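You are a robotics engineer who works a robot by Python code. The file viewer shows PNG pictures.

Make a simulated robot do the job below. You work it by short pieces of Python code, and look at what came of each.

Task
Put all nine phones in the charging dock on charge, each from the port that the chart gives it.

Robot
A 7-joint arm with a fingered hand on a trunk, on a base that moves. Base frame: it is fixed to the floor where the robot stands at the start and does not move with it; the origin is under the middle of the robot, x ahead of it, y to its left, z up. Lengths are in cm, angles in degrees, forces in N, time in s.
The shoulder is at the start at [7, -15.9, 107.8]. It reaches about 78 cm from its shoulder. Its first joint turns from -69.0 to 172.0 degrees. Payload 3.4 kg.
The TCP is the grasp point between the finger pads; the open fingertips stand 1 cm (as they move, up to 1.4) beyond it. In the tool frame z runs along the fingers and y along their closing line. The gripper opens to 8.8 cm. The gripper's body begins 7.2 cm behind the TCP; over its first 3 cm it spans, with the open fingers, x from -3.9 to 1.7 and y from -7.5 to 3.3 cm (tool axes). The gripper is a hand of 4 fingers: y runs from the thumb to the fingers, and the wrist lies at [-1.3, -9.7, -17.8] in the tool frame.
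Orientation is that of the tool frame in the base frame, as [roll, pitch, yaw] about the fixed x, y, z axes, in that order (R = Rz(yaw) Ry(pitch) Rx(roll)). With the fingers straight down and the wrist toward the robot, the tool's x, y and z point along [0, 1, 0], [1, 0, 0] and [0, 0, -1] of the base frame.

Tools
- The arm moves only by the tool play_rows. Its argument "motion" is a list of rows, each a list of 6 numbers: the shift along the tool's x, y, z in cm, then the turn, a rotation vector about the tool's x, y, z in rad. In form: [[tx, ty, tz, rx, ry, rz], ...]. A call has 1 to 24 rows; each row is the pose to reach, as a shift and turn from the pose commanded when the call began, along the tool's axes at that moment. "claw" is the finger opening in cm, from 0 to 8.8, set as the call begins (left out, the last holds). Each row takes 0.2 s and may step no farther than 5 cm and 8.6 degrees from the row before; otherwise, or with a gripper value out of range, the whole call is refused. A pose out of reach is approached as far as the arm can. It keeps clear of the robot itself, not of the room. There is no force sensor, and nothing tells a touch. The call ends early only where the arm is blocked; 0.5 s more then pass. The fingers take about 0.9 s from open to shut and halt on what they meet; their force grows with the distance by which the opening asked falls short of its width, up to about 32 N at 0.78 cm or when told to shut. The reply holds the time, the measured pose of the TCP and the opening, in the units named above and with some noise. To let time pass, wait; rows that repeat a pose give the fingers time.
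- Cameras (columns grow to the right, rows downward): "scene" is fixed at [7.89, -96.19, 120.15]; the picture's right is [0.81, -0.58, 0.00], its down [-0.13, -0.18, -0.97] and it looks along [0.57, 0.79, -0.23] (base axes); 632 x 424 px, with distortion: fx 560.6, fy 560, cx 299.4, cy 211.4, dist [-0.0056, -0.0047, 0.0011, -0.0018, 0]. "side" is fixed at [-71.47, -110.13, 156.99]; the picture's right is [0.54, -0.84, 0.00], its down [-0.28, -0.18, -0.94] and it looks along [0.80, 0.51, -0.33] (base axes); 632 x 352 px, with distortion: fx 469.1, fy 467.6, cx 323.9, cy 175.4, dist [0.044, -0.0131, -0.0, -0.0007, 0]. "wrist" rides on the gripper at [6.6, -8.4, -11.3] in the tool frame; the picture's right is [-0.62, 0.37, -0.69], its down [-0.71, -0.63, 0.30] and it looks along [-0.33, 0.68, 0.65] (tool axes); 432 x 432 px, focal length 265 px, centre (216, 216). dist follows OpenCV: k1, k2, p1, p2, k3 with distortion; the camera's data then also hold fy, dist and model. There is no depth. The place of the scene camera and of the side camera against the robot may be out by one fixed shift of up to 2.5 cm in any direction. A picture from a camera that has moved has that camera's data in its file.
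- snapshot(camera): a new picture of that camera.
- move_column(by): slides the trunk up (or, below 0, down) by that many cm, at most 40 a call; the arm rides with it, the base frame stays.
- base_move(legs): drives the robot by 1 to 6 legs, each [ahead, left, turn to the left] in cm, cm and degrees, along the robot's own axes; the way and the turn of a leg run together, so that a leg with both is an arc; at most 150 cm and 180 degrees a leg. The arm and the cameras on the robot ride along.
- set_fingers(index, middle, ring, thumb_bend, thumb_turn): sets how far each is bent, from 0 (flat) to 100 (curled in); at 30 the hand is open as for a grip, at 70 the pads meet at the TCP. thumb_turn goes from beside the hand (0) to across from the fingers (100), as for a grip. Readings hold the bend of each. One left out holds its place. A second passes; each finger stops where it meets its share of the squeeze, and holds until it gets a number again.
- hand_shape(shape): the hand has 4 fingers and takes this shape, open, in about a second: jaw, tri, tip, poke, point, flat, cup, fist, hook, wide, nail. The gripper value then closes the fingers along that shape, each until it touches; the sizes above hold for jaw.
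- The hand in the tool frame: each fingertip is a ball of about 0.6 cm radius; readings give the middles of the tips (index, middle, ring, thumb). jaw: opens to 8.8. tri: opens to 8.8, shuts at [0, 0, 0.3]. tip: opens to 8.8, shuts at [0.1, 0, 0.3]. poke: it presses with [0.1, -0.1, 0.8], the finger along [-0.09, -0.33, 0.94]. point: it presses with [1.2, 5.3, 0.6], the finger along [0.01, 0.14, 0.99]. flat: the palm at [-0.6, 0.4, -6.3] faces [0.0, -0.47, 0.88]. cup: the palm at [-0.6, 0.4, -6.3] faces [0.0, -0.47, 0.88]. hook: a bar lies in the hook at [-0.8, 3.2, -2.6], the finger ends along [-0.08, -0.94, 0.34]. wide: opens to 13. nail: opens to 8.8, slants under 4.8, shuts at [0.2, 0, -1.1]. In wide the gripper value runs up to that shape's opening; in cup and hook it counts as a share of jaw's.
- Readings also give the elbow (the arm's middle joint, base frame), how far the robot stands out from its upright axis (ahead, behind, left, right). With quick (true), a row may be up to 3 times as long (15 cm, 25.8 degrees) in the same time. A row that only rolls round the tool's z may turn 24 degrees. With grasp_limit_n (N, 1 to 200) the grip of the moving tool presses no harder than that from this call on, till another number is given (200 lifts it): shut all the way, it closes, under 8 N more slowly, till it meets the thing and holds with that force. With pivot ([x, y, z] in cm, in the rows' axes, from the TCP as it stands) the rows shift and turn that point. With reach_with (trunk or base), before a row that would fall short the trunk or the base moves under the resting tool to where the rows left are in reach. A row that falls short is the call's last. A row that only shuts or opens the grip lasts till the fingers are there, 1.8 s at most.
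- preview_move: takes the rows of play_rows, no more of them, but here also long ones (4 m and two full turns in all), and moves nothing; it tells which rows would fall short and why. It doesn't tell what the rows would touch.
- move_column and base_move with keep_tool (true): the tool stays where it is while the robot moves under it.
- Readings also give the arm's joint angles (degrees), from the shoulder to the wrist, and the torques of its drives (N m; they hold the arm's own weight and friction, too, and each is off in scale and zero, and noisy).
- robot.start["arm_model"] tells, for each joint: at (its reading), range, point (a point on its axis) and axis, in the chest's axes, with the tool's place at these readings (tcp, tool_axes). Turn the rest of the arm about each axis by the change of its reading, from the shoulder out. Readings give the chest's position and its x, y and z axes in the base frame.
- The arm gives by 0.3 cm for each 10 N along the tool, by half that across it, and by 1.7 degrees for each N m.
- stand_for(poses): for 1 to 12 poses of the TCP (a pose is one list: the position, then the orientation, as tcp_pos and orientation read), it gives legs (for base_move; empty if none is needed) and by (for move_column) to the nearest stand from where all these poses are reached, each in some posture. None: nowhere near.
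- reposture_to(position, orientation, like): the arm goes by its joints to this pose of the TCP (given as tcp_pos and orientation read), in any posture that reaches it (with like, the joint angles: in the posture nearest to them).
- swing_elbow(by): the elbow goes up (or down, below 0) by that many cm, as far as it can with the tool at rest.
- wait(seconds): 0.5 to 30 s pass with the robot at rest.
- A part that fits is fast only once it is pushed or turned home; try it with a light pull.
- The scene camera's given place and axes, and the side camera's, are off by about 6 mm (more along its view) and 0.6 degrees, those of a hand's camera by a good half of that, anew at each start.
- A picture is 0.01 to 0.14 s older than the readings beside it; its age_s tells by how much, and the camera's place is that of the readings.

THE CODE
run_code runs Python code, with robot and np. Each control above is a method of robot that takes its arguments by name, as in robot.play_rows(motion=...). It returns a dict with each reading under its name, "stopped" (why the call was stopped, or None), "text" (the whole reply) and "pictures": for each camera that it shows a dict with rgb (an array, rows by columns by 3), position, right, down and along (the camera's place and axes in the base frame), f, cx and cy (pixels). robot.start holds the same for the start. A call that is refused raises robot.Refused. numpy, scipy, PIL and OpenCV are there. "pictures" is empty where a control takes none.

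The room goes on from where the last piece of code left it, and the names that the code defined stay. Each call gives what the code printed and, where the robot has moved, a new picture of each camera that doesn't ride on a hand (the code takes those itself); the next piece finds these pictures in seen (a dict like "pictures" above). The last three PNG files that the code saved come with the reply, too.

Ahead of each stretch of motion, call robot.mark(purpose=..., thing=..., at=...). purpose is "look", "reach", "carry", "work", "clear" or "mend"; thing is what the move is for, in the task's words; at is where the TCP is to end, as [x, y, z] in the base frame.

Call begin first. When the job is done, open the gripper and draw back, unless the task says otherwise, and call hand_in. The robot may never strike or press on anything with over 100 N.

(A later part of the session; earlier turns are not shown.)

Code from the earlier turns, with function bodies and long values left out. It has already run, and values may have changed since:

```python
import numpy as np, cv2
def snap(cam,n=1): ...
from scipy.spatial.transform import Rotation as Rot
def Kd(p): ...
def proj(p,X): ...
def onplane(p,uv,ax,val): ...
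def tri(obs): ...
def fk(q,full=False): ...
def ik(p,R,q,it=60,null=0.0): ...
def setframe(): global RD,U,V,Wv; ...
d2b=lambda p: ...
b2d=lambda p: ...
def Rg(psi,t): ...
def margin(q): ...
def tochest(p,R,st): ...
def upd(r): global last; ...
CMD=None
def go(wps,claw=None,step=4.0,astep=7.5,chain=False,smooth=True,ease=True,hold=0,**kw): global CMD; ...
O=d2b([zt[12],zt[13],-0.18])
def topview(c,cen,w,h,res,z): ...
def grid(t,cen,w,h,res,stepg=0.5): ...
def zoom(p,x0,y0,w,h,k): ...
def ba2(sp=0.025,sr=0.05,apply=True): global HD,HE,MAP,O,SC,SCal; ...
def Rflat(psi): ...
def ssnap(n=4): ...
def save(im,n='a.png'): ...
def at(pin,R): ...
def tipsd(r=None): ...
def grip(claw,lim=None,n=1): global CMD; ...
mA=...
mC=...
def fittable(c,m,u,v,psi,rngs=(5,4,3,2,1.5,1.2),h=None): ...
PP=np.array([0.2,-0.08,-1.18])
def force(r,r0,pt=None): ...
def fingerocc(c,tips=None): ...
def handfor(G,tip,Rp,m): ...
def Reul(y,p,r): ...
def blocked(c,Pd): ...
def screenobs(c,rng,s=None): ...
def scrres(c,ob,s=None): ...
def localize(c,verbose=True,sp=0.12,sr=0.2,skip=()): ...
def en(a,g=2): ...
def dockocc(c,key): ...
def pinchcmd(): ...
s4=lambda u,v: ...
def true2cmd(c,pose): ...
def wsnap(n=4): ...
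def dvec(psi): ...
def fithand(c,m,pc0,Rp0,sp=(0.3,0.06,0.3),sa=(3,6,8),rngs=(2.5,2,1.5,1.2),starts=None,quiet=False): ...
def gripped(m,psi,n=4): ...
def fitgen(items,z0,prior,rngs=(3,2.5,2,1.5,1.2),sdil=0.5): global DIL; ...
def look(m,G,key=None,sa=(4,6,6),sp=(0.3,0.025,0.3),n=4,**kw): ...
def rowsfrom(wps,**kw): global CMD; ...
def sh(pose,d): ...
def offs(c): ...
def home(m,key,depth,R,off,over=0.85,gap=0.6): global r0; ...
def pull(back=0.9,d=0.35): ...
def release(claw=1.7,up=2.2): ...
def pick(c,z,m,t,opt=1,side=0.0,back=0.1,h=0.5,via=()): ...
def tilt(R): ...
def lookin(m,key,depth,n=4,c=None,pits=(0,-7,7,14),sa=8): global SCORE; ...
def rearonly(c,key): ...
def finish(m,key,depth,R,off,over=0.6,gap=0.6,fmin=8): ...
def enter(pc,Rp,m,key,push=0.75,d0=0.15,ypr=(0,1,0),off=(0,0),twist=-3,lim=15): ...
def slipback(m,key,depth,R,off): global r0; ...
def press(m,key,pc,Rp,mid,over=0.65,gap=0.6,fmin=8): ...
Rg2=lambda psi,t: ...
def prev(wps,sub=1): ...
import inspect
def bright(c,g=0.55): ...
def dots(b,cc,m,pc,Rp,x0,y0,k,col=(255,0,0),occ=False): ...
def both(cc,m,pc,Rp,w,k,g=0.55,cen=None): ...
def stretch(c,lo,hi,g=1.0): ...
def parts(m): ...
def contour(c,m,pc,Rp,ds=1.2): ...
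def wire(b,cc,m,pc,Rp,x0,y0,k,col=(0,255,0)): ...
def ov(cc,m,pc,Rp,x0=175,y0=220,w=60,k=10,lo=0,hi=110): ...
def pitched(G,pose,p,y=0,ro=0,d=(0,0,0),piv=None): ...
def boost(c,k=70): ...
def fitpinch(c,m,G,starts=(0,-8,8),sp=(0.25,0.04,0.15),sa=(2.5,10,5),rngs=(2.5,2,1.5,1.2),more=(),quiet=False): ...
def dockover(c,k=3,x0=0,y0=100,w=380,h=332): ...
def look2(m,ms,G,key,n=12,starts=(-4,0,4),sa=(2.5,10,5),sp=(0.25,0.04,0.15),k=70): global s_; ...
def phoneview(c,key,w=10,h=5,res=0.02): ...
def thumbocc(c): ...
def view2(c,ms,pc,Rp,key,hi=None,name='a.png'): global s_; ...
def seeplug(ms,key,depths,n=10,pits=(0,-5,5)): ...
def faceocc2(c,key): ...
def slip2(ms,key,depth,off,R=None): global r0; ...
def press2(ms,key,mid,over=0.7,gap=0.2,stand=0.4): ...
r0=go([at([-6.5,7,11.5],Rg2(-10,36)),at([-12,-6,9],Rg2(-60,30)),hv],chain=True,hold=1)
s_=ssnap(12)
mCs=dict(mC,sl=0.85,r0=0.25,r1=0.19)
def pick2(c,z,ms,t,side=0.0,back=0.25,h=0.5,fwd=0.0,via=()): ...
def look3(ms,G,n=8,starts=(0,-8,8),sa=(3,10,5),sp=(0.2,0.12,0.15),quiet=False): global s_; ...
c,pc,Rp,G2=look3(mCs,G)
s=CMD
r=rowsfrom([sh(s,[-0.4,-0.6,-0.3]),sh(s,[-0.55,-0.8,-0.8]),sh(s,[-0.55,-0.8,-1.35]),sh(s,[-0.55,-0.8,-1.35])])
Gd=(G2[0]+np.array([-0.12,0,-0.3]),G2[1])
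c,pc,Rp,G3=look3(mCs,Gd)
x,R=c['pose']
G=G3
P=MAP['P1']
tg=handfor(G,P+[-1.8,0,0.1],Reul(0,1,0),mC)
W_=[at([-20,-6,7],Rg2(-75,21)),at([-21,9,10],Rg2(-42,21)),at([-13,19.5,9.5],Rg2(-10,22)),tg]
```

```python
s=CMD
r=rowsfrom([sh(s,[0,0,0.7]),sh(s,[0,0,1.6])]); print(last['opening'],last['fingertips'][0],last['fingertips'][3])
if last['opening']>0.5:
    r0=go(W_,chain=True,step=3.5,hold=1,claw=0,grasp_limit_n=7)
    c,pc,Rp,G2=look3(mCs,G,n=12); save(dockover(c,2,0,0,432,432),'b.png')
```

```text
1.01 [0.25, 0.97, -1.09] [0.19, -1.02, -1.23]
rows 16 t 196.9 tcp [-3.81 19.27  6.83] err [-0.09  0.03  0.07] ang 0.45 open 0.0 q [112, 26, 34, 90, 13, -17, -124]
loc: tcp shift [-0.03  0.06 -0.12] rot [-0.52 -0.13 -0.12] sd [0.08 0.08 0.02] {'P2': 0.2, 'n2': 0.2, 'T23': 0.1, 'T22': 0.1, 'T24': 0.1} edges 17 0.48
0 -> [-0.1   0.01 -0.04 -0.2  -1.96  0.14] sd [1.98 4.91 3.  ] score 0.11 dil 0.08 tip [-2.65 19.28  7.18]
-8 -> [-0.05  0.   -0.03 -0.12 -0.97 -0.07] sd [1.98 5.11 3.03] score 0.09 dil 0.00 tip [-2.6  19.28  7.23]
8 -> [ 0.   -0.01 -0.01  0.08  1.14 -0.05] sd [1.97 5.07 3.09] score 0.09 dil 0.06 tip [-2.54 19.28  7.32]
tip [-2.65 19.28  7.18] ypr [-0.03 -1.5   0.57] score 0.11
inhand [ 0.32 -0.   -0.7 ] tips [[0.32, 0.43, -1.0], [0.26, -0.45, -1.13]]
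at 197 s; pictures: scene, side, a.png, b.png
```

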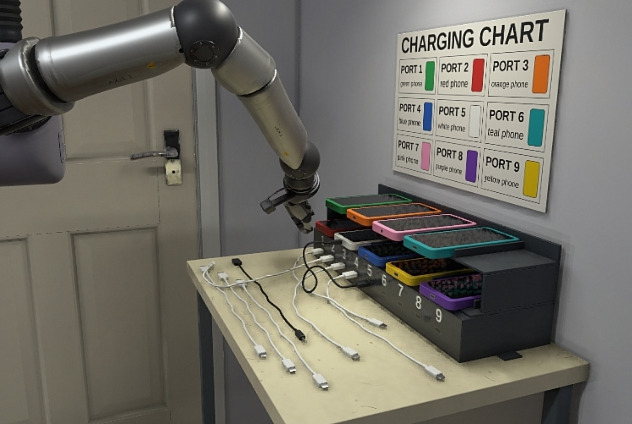

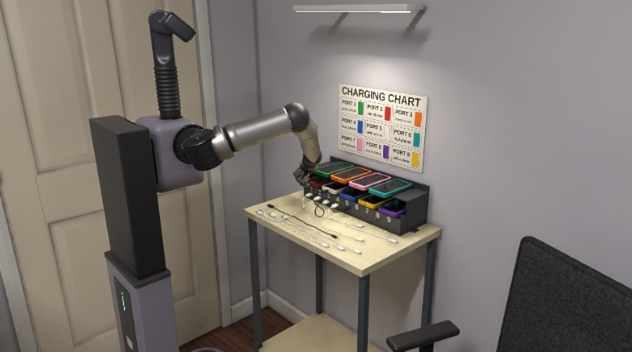

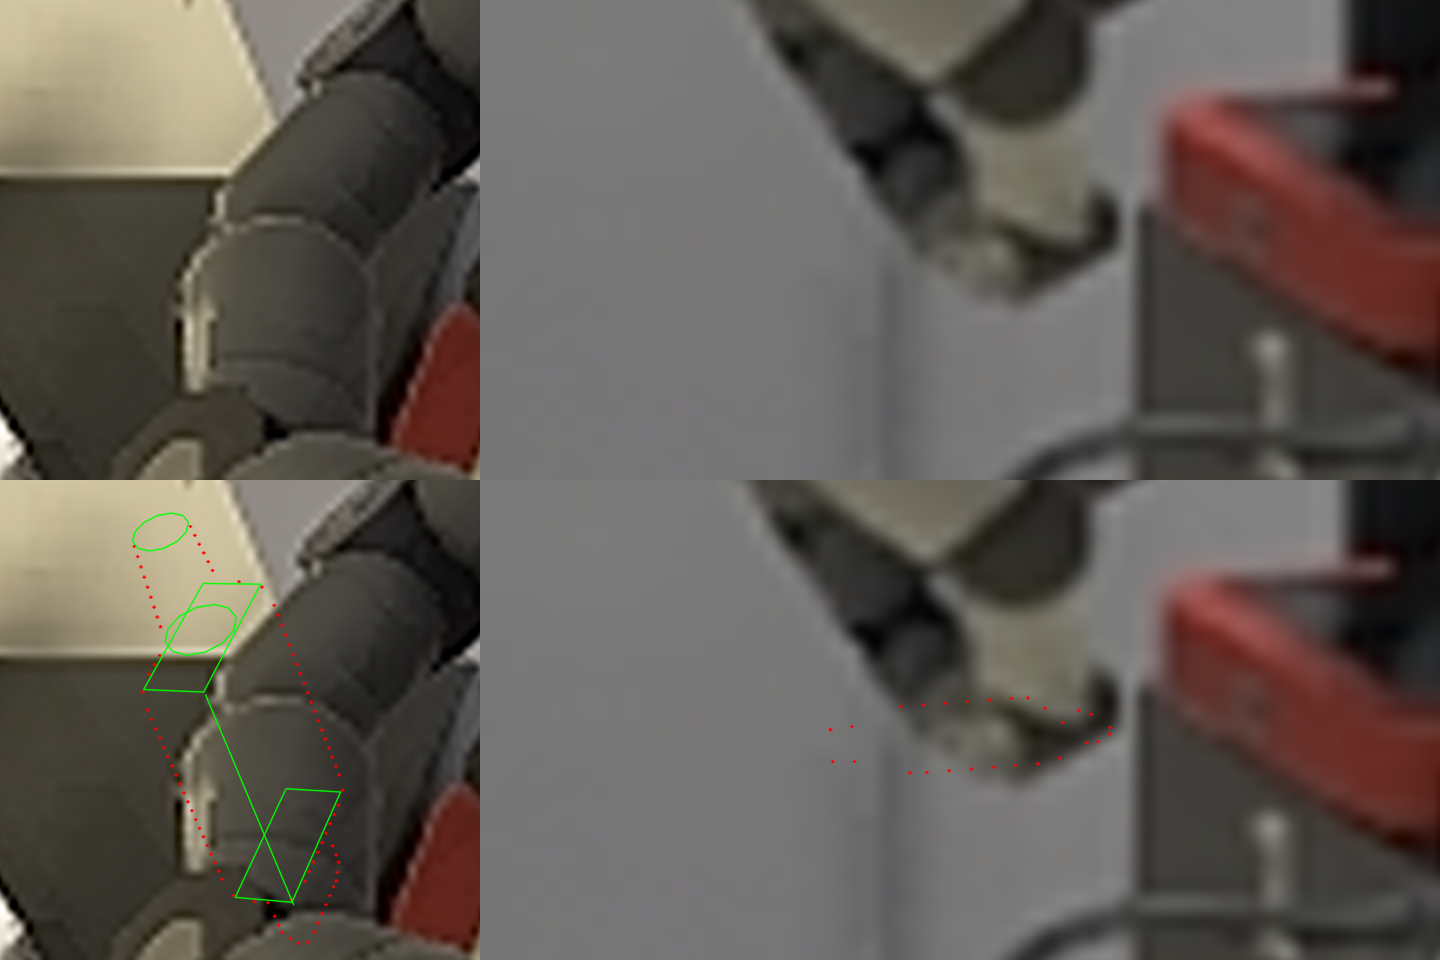

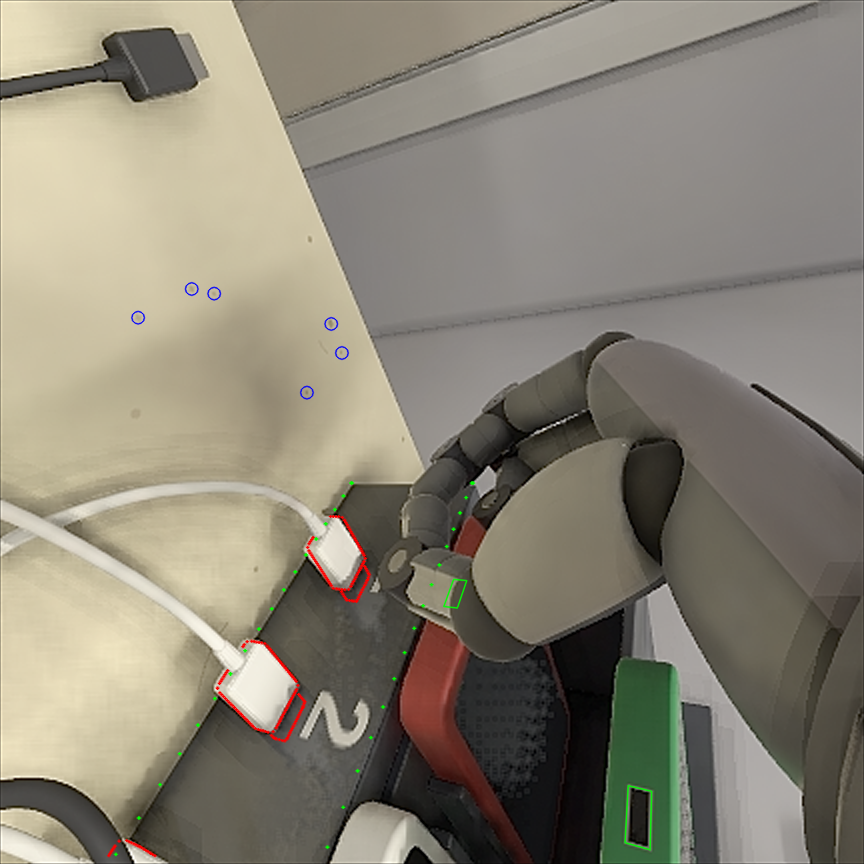

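```python
s_=ssnap(16); sd_p=snap('side',12)
save(zoom(bright(s_,0.85),180,235,160,110,9)); save(zoom(bright(sd_p,1.2),240,185,130,80,10),'b.png')
t=grid(topview(s_,(-13,8),50,28,0.036,0.2),(-13,8),50,28,0.036,1.0); save(t,'c.png')
```

```text
at 197 s; pictures: a.png, b.png, c.png
```

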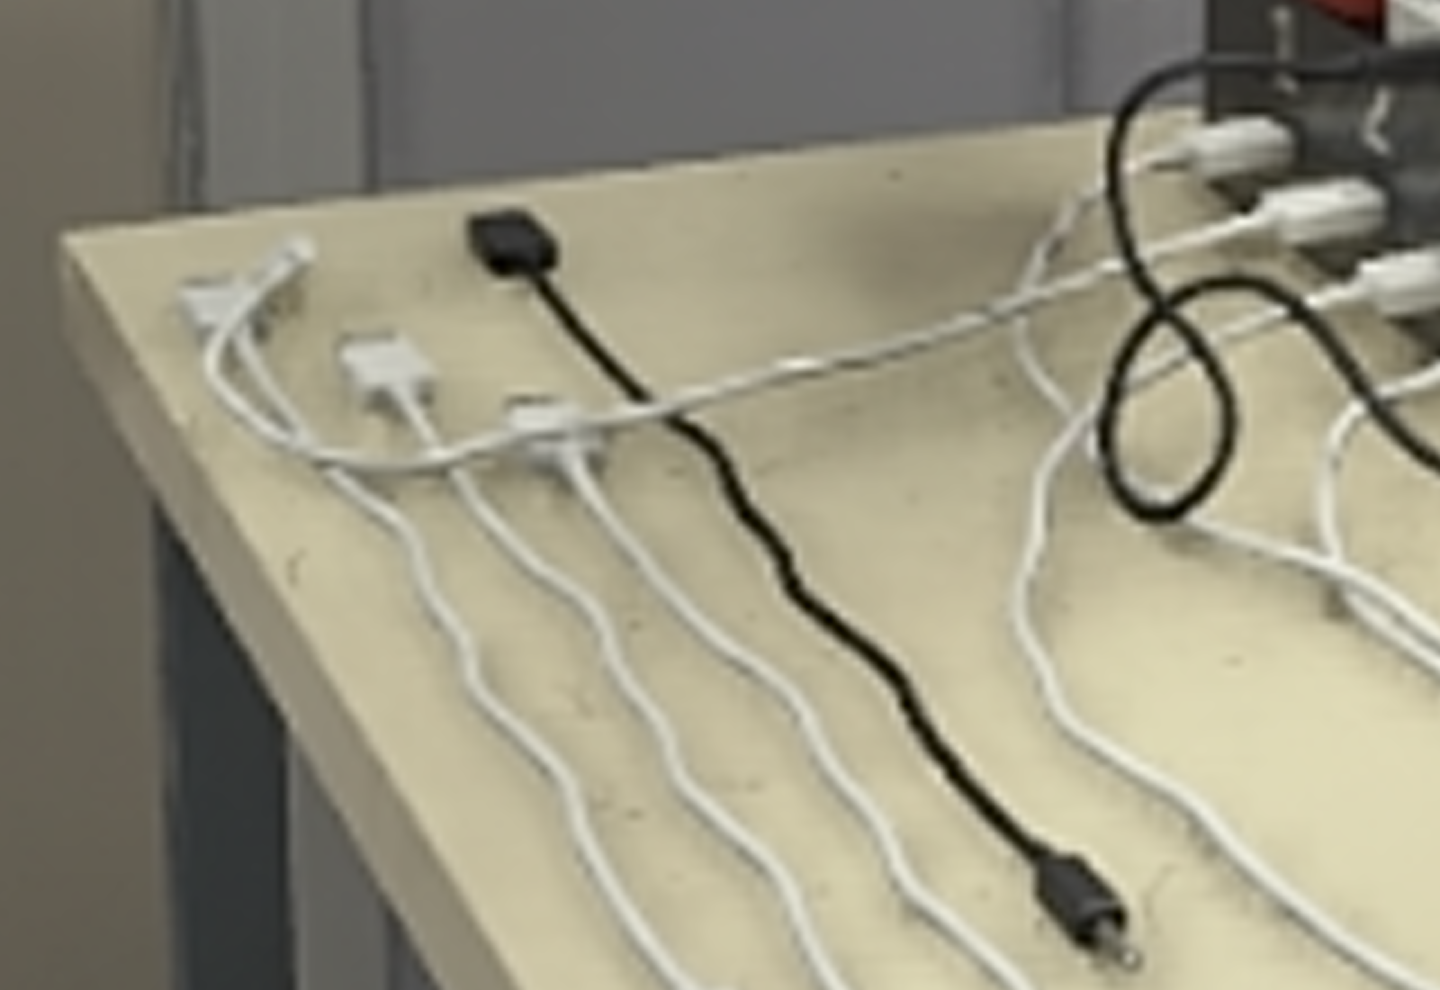

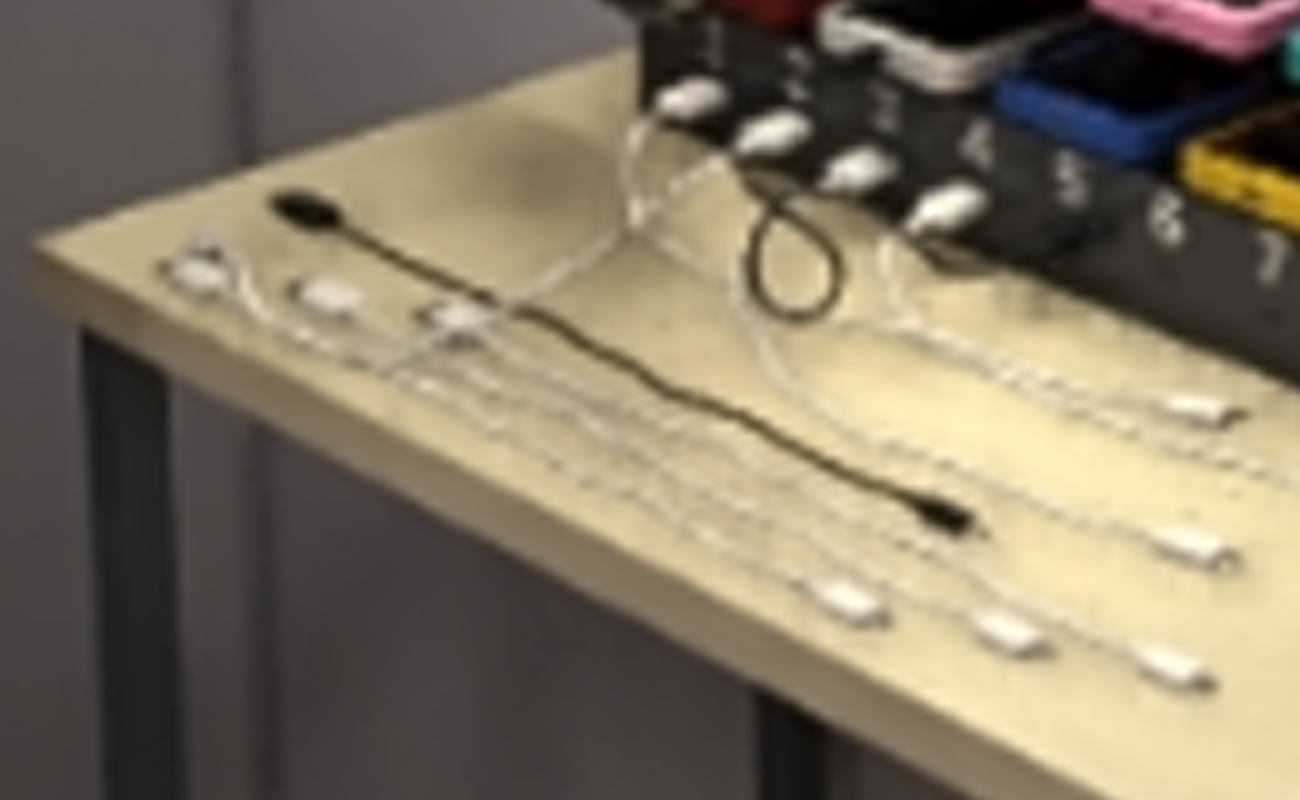

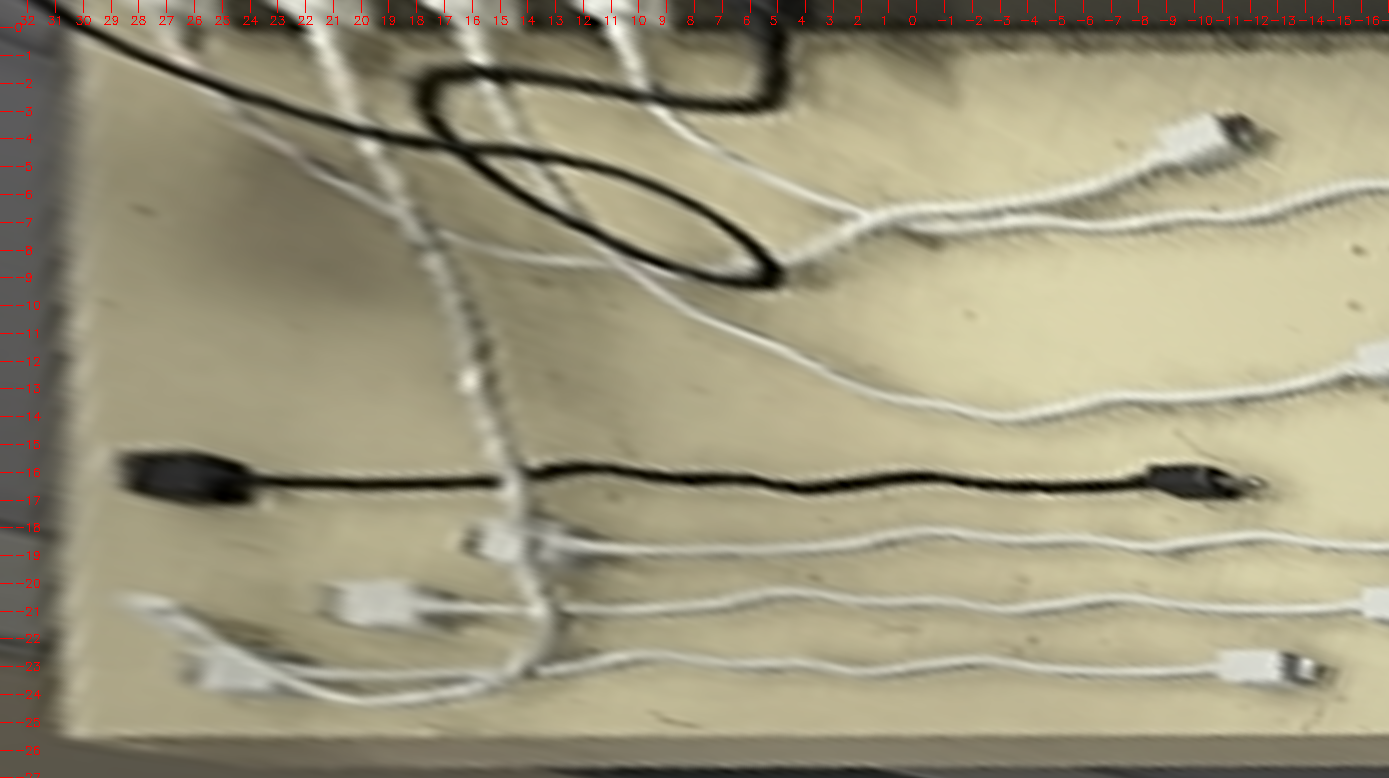

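```python
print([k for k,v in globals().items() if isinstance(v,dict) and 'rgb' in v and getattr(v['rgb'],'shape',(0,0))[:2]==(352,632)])
for uvs,uvd in (((212.8,263.0),(260.5,209.0)),((206,269),(263.5,212))):
    X,e=tri([(s_,np.array(uvs)),(sd_p,np.array(uvd))]); print(b2d(X),e)
X,e=tri([(s_,np.array((180+515/9-0.5,235+243/9-0.5))),(sd_p,np.array((240+30.5-0.5,185+20.8-0.5)))]); print('black big',b2d(X),e)
save(np.hstack([zoom(stretch(s_,60,230),192,255,32,26,24),zoom(stretch(sd_p,60,255),248,198,32,26,24)]))
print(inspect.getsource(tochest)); print(last['text'][-900:])
for nm,w in [('E hover',[at([-14,22,8],Rg(120,-10)),at([-21.5,24.5,4],Rg(55,5))])]:
    print(nm); prev(w,3)
```

```text
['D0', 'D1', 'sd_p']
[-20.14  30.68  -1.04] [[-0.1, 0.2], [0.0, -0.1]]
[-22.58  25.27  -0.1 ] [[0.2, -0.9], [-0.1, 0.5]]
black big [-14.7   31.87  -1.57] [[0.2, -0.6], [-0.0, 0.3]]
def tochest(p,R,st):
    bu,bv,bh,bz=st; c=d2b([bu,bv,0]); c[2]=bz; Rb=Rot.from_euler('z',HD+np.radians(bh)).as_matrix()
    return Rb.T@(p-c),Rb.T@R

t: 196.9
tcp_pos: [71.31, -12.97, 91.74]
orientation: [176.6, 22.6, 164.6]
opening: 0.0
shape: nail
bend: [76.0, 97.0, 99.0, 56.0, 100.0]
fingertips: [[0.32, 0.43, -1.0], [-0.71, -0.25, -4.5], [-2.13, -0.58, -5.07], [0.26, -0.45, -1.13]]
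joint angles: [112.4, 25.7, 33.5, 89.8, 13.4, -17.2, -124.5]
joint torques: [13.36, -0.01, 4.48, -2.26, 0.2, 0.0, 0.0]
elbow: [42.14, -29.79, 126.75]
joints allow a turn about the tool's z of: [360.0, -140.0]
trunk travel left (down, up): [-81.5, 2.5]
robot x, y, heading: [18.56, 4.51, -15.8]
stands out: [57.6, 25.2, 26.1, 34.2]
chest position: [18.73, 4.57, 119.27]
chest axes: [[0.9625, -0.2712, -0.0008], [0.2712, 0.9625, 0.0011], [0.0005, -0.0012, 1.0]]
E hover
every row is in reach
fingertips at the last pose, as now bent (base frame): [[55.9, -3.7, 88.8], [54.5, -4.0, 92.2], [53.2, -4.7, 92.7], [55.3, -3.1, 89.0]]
at 197 s; pictures: scene, side, a.png
```

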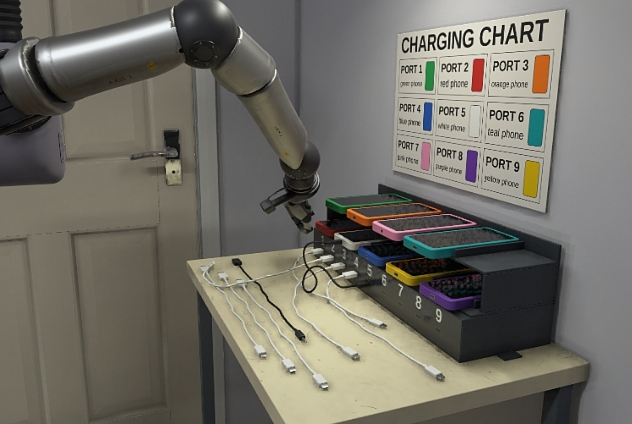

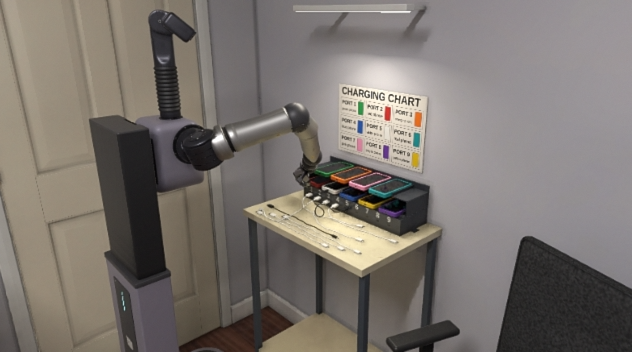

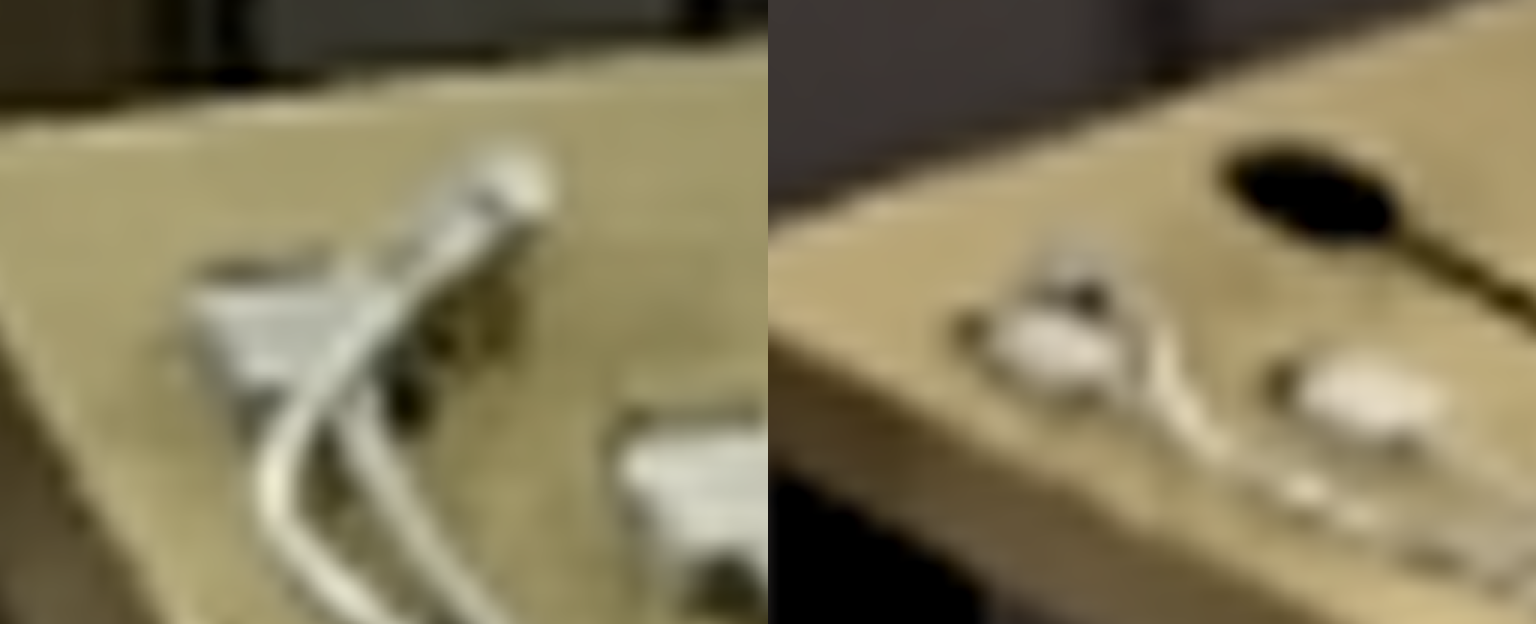

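```python
hv=at([-21.3,22.5,4.5],Rg(90,8))
robot.mark(purpose='mend',thing='dropped small plug of the cable from port 2',at=[float(x) for x in hv[0]])
r0=go([at([-9,20.5,9.5],Rg(160,-15)),hv],chain=True,hold=1,claw=2.2)
c=localize(wsnap(12),sr=0.3); c=fingerocc(c)
uv=proj(c,d2b([-22,23,0.6]))[0]
save(np.hstack([zoom(c,0,0,432,432,2),zoom(c,uv[0]-54,uv[1]-54,108,108,8)]))
```

```text
rows 14 t 200.1 tcp [-21.18  22.68   3.49] err [0.04 0.21 0.19] ang 0.34 open 2.15 q [99, 30, 50, 133, 29, 69, -54]
loc: tcp shift [ 0.02 -0.06  0.04] rot [ 0.02 -0.12 -0.01] sd [0.1  0.09 0.12] {'T23': 0.0} edges 0
at 200 s; pictures: scene, side, a.png
```

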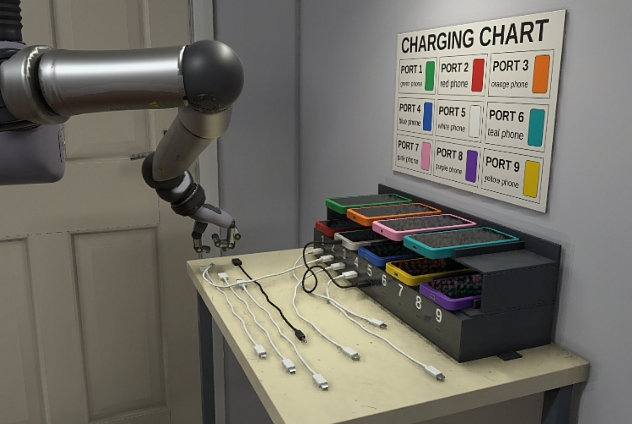

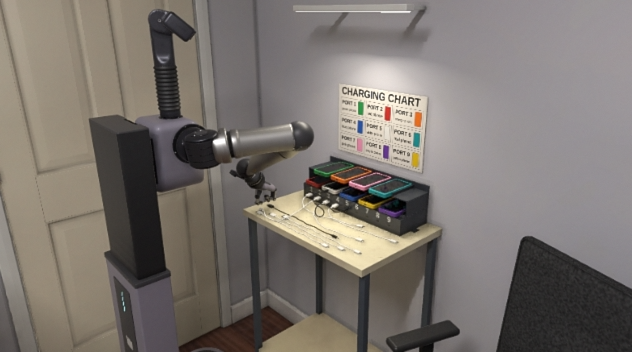

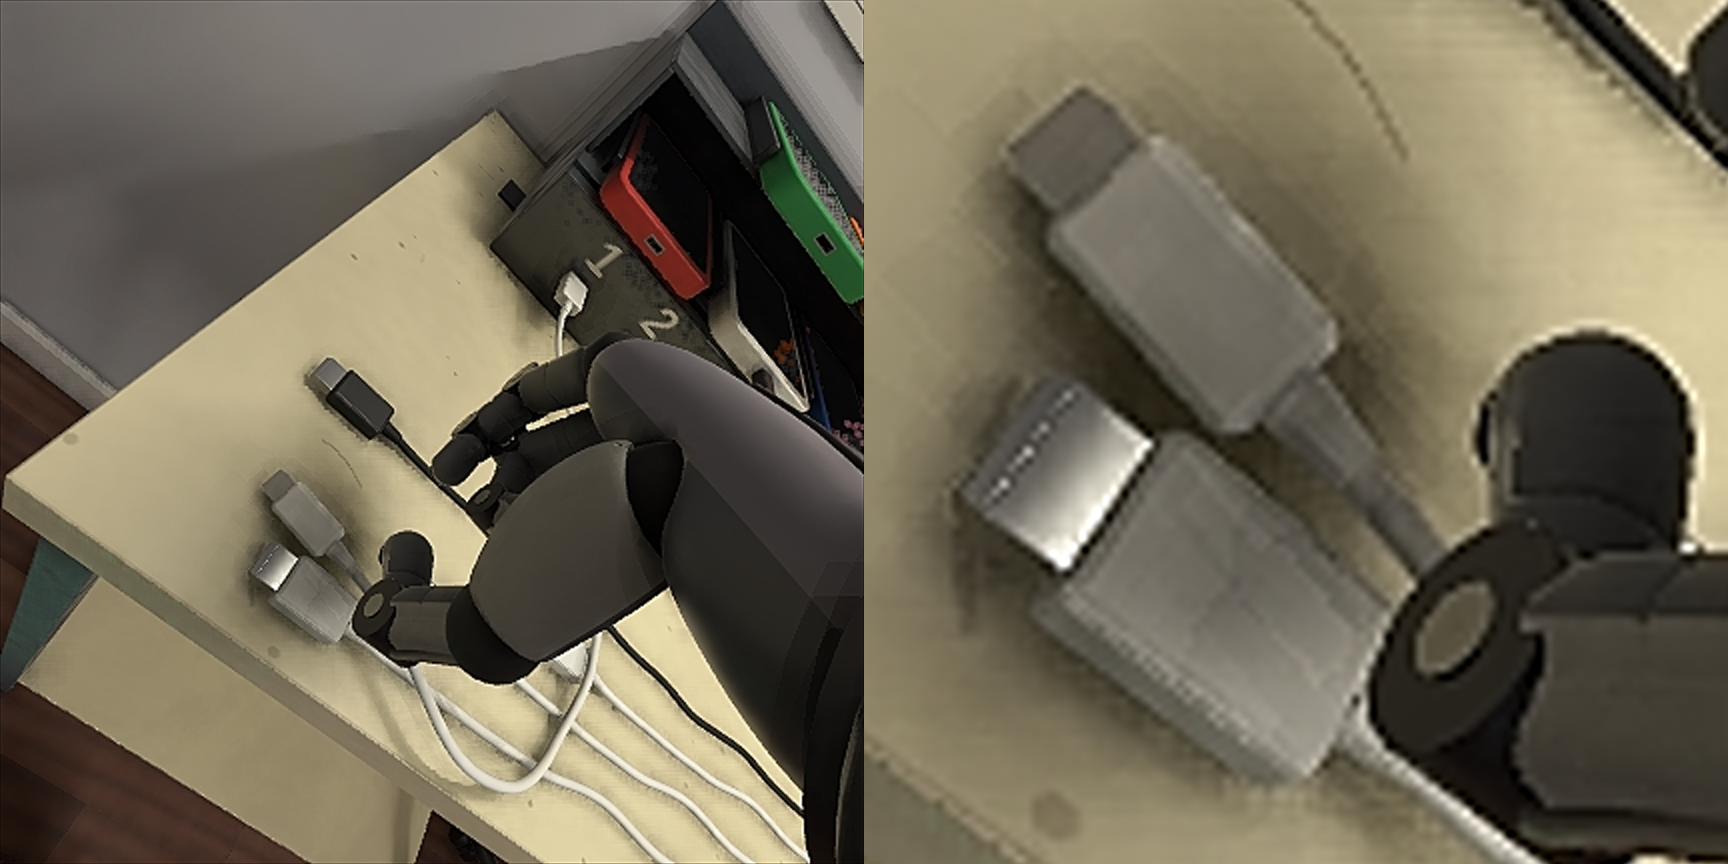

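```python
s_=ssnap(16)
zA=fittable(c,mA,-23.3,22.7,90); zD=fittable(c,mA,-16.42,25.24,90)
Xc=b2d(onplane(c,np.array([(1185-864)/8+uv[0]-54,280/8+uv[1]-54]),2,O[2]+0.7)); print(Xc)
def free6(cs,ms,p0,e0,sp=(0.5,0.5,0.3),sa=(15,10,20),rngs=(4,3,2,1.5,1.2)):
    items=lambda z:[(q,ms,d2b(z[:3]),Reul(*z[3:])) for q in cs]; z0=np.r_[p0,e0]
    z,sd_,rms,dat=fitgen(items,z0,lambda z:(z-z0)/np.r_[sp,sa],rngs); print(z,'sd',sd_,'rms %.2f dil %.2f'%(rms,DIL)); return z
for ro in (-55,-35):
    z6=free6([c],mCs,Xc,[80,-5,ro])
pc,Rp=d2b(z6[:3]),Reul(*z6[3:]); uw=proj(c,pc)[0]; us=proj(s_,pc)[0]; x0,y0=int(us[0]-18),int(us[1]-10); a=zoom(stretch(s_,40,230),x0,y0,32,24,20)
save(np.hstack([ov(c,mCs,pc,Rp,x0=int(uw[0]-38),y0=int(uw[1]-36),w=80,k=6,hi=230),np.vstack([a,dots(dots(a.copy(),s_,mCs,pc,Rp,x0,y0,20),s_,mA,d2b([zA[0],zA[1],0.4]),Rflat(zA[2]),x0,y0,20,(0,0,255))])]))
```

```text
on table [-23.41  22.77  89.95] sd [0.01 0.01 0.48] rms 0.23
on table [-16.4   25.28  89.66] sd [0.01 0.01 0.62] rms 0.09
[-21.64  24.44   0.7 ]
[-21.64  24.41   0.67  77.9   -3.57 -61.2 ] sd [0.09 0.03 0.16 2.02 3.43 5.26] rms 0.15 dil 0.36
[-21.63  24.4    0.67  79.36  -1.07 -24.85] sd [0.08 0.03 0.15 2.28 3.98 4.51] rms 0.18 dil 0.49
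at 200 s; pictures: a.png
```

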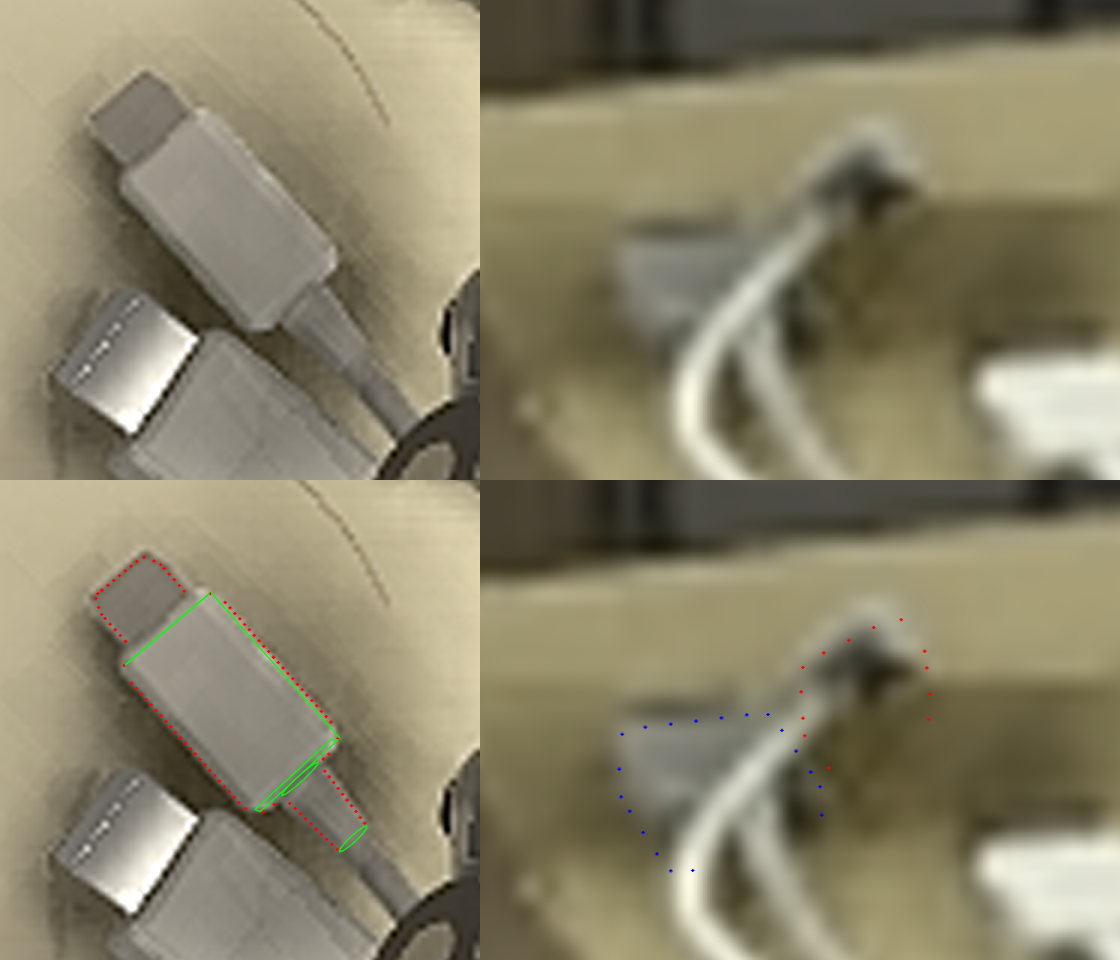

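```python
def chestT(p,R,r=None,dz=0):
    r=r or last; Rc=np.array(r['chest axes']).T; return Rc.T@(p-np.array(r['chest position'])-[0,0,dz]),Rc.T@R
def track(wps,q=None,n=6,dz=0,verbose=True):
    q=np.array(last['joint angles']) if q is None else q; out=[]
    for w in wps:
        p,R=chestT(*w,dz=dz); x,Rr=fk(q); rv=Rot.from_matrix(R@Rr.T).as_rotvec(); worst=0
        for s in np.arange(1,n+1)/n:
            q,e=ik(x+(p-x)*s,Rot.from_rotvec(rv*s).as_matrix()@Rr,q,it=30,null=0.3); worst=max(worst,e)
        if verbose: print(np.round(b2d(w[0]),1),np.round(q).astype(int),'err %.2f worst %.2f margin %.0f'%(e,worst,margin(q)))
    return q
W1=[at([-12,23,6],Rg(40,3)),at([-2.2,19.2,7.6],Rg(0,3)),at([-10,5,12],Rg(-30,3)),at([-11.8,-18.2,3],Rg(-85,3)),at([-11.8,-18.2,0.6],Rg(-85,3)),at([-14,-5,12],Rg(-40,3)),at([-2.2,4.8,13.2],Rg(0,3)),at([-14,-5,12],Rg(-40,3)),at([-21,-18,0.6],Rg(-90,3)),at([-14,-15,10],Rg(-40,3)),at([-2.2,-19.2,7.6],Rg(0,3))]
track(W1)
prev(W1[:5],3)
```

```text
[-12.1  22.9   4.8] [107   4  50 101  75  77 -32] err 0.00 worst 0.00 margin 27
[-2.3 19.1  6.4] [ 96  -4  51  54  95  91 -36] err 0.00 worst 0.00 margin 19
[-10.2   5.   10.8] [116  17  37  85 113  89 -13] err 0.00 worst 0.00 margin 26
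[-11.9 -18.1   1.8] [ 84  35  50  31 114 100 -13] err 0.00 worst 0.00 margin 15
[-11.9 -18.1  -0.6] [ 76  31  61  20 106 101 -17] err 0.00 worst 0.00 margin 14
[-14.2  -5.   10.8] [123  31  27  94 111  85 -11] err 0.00 worst 0.00 margin 30
[-2.3  4.7 12. ] [114  15  38  76  99  81 -41] err 0.00 worst 0.00 margin 34
[-14.2  -5.   10.8] [124  31  26  94 112  85 -12] err 0.00 worst 0.00 margin 30
[-21.1 -17.9  -0.6] [ 99  53  36  71 116  87   5] err 0.00 worst 0.00 margin 28
[-14.2 -15.    8.8] [123  40  20  87 104  81 -23] err 0.00 worst 0.00 margin 34
[ -2.3 -19.3   6.4] [107  38  31  63  87  64 -63] err 0.00 worst 0.00 margin 51
every row is in reach
fingertips at the last pose, as now bent (base frame): [[52.2, -46.8, 85.3], [54.5, -46.1, 88.2], [54.9, -44.8, 88.9], [55.6, -47.3, 85.5]]
at 200 s; pictures: scene, side
```

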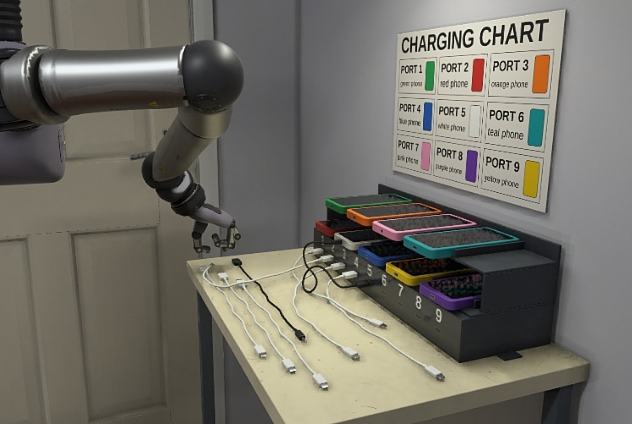

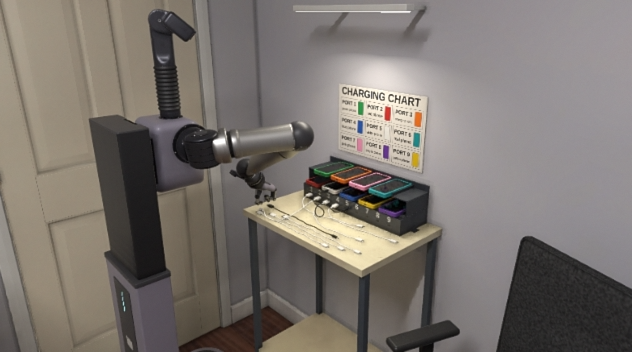

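```python
z6=free6([c,s_],mCs,[-21.8,24.55,0.92],[79,-2,-43],sp=(0.3,0.3,0.15),sa=(10,8,6),rngs=(2,1.5,1.2))
psi=z6[3]; R=Rg(psi,4); g=np.array([z6[0],z6[1],0])+0.25*dvec(psi)
r=go([true2cmd(c,at(g+[0,0,2.6],R)),true2cmd(c,at(g+[0,0,1.3],R))],step=0.9,astep=5,chain=True); print('down',tipsd().round(2).tolist(),force(r,r0,PP)[0])
r=grip(0,4,n=3); print(force(r,r0,PP)[0])
c=fingerocc(localize(wsnap(8),sr=0.3)); s_=ssnap(8); x,R=c['pose']; mid=x+R@c['tips'][[0,3]].mean(0); uw=proj(c,mid)[0]; us=proj(s_,mid)[0]
save(np.hstack([zoom(bright(c,0.8),uw[0]-55,uw[1]-45,90,90,9),zoom(bright(s_,0.8),us[0]-22,us[1]-25,45,45,18)]))
```

```text
[-21.71  24.44   0.82  78.08  -3.75 -38.75] sd [0.04 0.02 0.08 2.01 3.37 3.71] rms 0.28 dil 0.10
rows 6 t 201.9 tcp [-21.62  24.54   0.06] err [0.05 0.13 0.18] ang 0.19 open 2.22 q [91, 18, 54, 125, 36, 81, -45]
down [[-19.88, 24.31, 1.07], [-23.26, 24.97, 1.36]] [0.21 0.22 1.12]
grip t 203.7 None open 0.84 tips [0.27, 0.81, -1.14] [0.21, -1.3, -1.17] dock [[-20.78, 24.55, 1.25], [-22.86, 24.91, 1.29]]
[0.39 0.12 1.83]
loc: tcp shift [-0.   -0.02  0.01] rot [ 0.01 -0.02 -0.01] sd [0.09 0.09 0.12] {'T23': 0.0} edges 0
at 204 s; pictures: scene, side, a.png
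```

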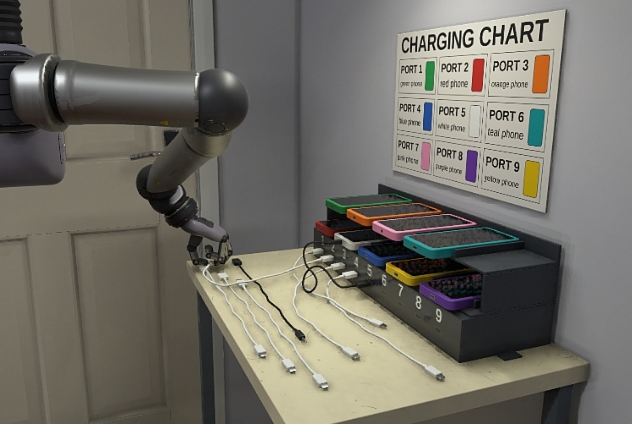

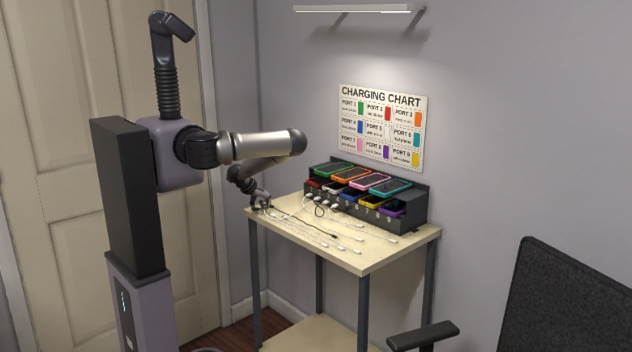

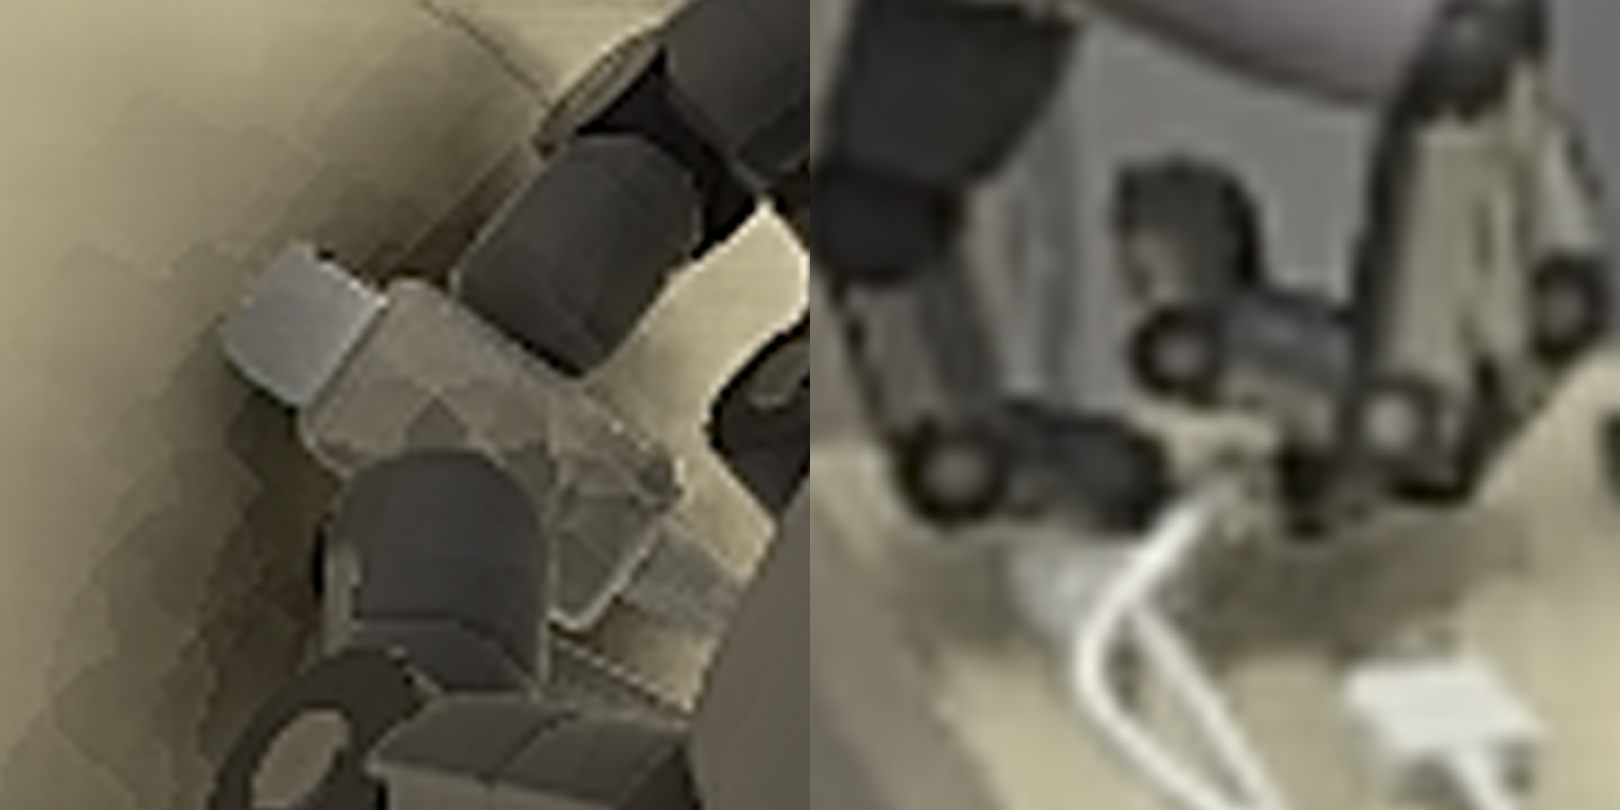

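```python
p0=pinchcmd(); print(p0)
tg=at([-10.5,25.5,1.0],Rg(40,3))
robot.mark(purpose='mend',thing='small plug laid flat for a new grip',at=[float(x) for x in tg[0]])
r=go([at(p0+[0.3,0.1,1.3],CMD[1]),at([-16.5,25.8,3.0],Rg(60,3)),at([-11,25.6,2.2],Rg(41,3)),tg],chain=True,step=2.2,astep=6); print(last['opening'],last['fingertips'][0],last['fingertips'][3],tipsd().round(2).tolist(),force(r,r0,PP)[0])
def peek(w=90,k=9,n=8):
    global s_
    c=fingerocc(localize(wsnap(n),sr=0.3)); s_=ssnap(n); x,R=c['pose']; mid=x+R@c['tips'][[0,3]].mean(0); uw=proj(c,mid)[0]; us=proj(s_,mid)[0]
    save(np.hstack([zoom(bright(c,0.8),uw[0]-w*0.6,uw[1]-w/2,w,w,k),zoom(bright(s_,0.8),us[0]-w*k/36,us[1]-w*k/33,w*k/18,w*k/18,18)])); print('true tips',b2d(x+c['tips'][[0,3]]@R.T).round(2).tolist()); return c
c=peek()
```

```text
[-21.72  24.54   1.07]
rows 8 t 205.8 tcp [-10.53  25.41  -0.08] err [0.02 0.06 0.11] ang 0.25 open 0.71 q [84, 7, 65, 88, 56, 90, -40]
0.71 [0.26, 0.84, -0.96] [0.21, -1.3, -1.17] [[-9.83, 24.9, 0.89], [-11.26, 26.5, 1.11]] [-0.85 -0.04  0.16]
loc: tcp shift [-0.06  0.01 -0.01] rot [ 0.03 -0.14  0.15] sd [0.07 0.06 0.05] {'P1': 0.1, 'n1': 0.2, 'n2': 0.5, 'T19': 0.1, 'T21': 0.2, 'T20': 0.1} edges 0 
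true tips [[-9.88, 24.92, 0.89], [-11.31, 26.51, 1.1]]
at 206 s; pictures: scene, side, a.png
```

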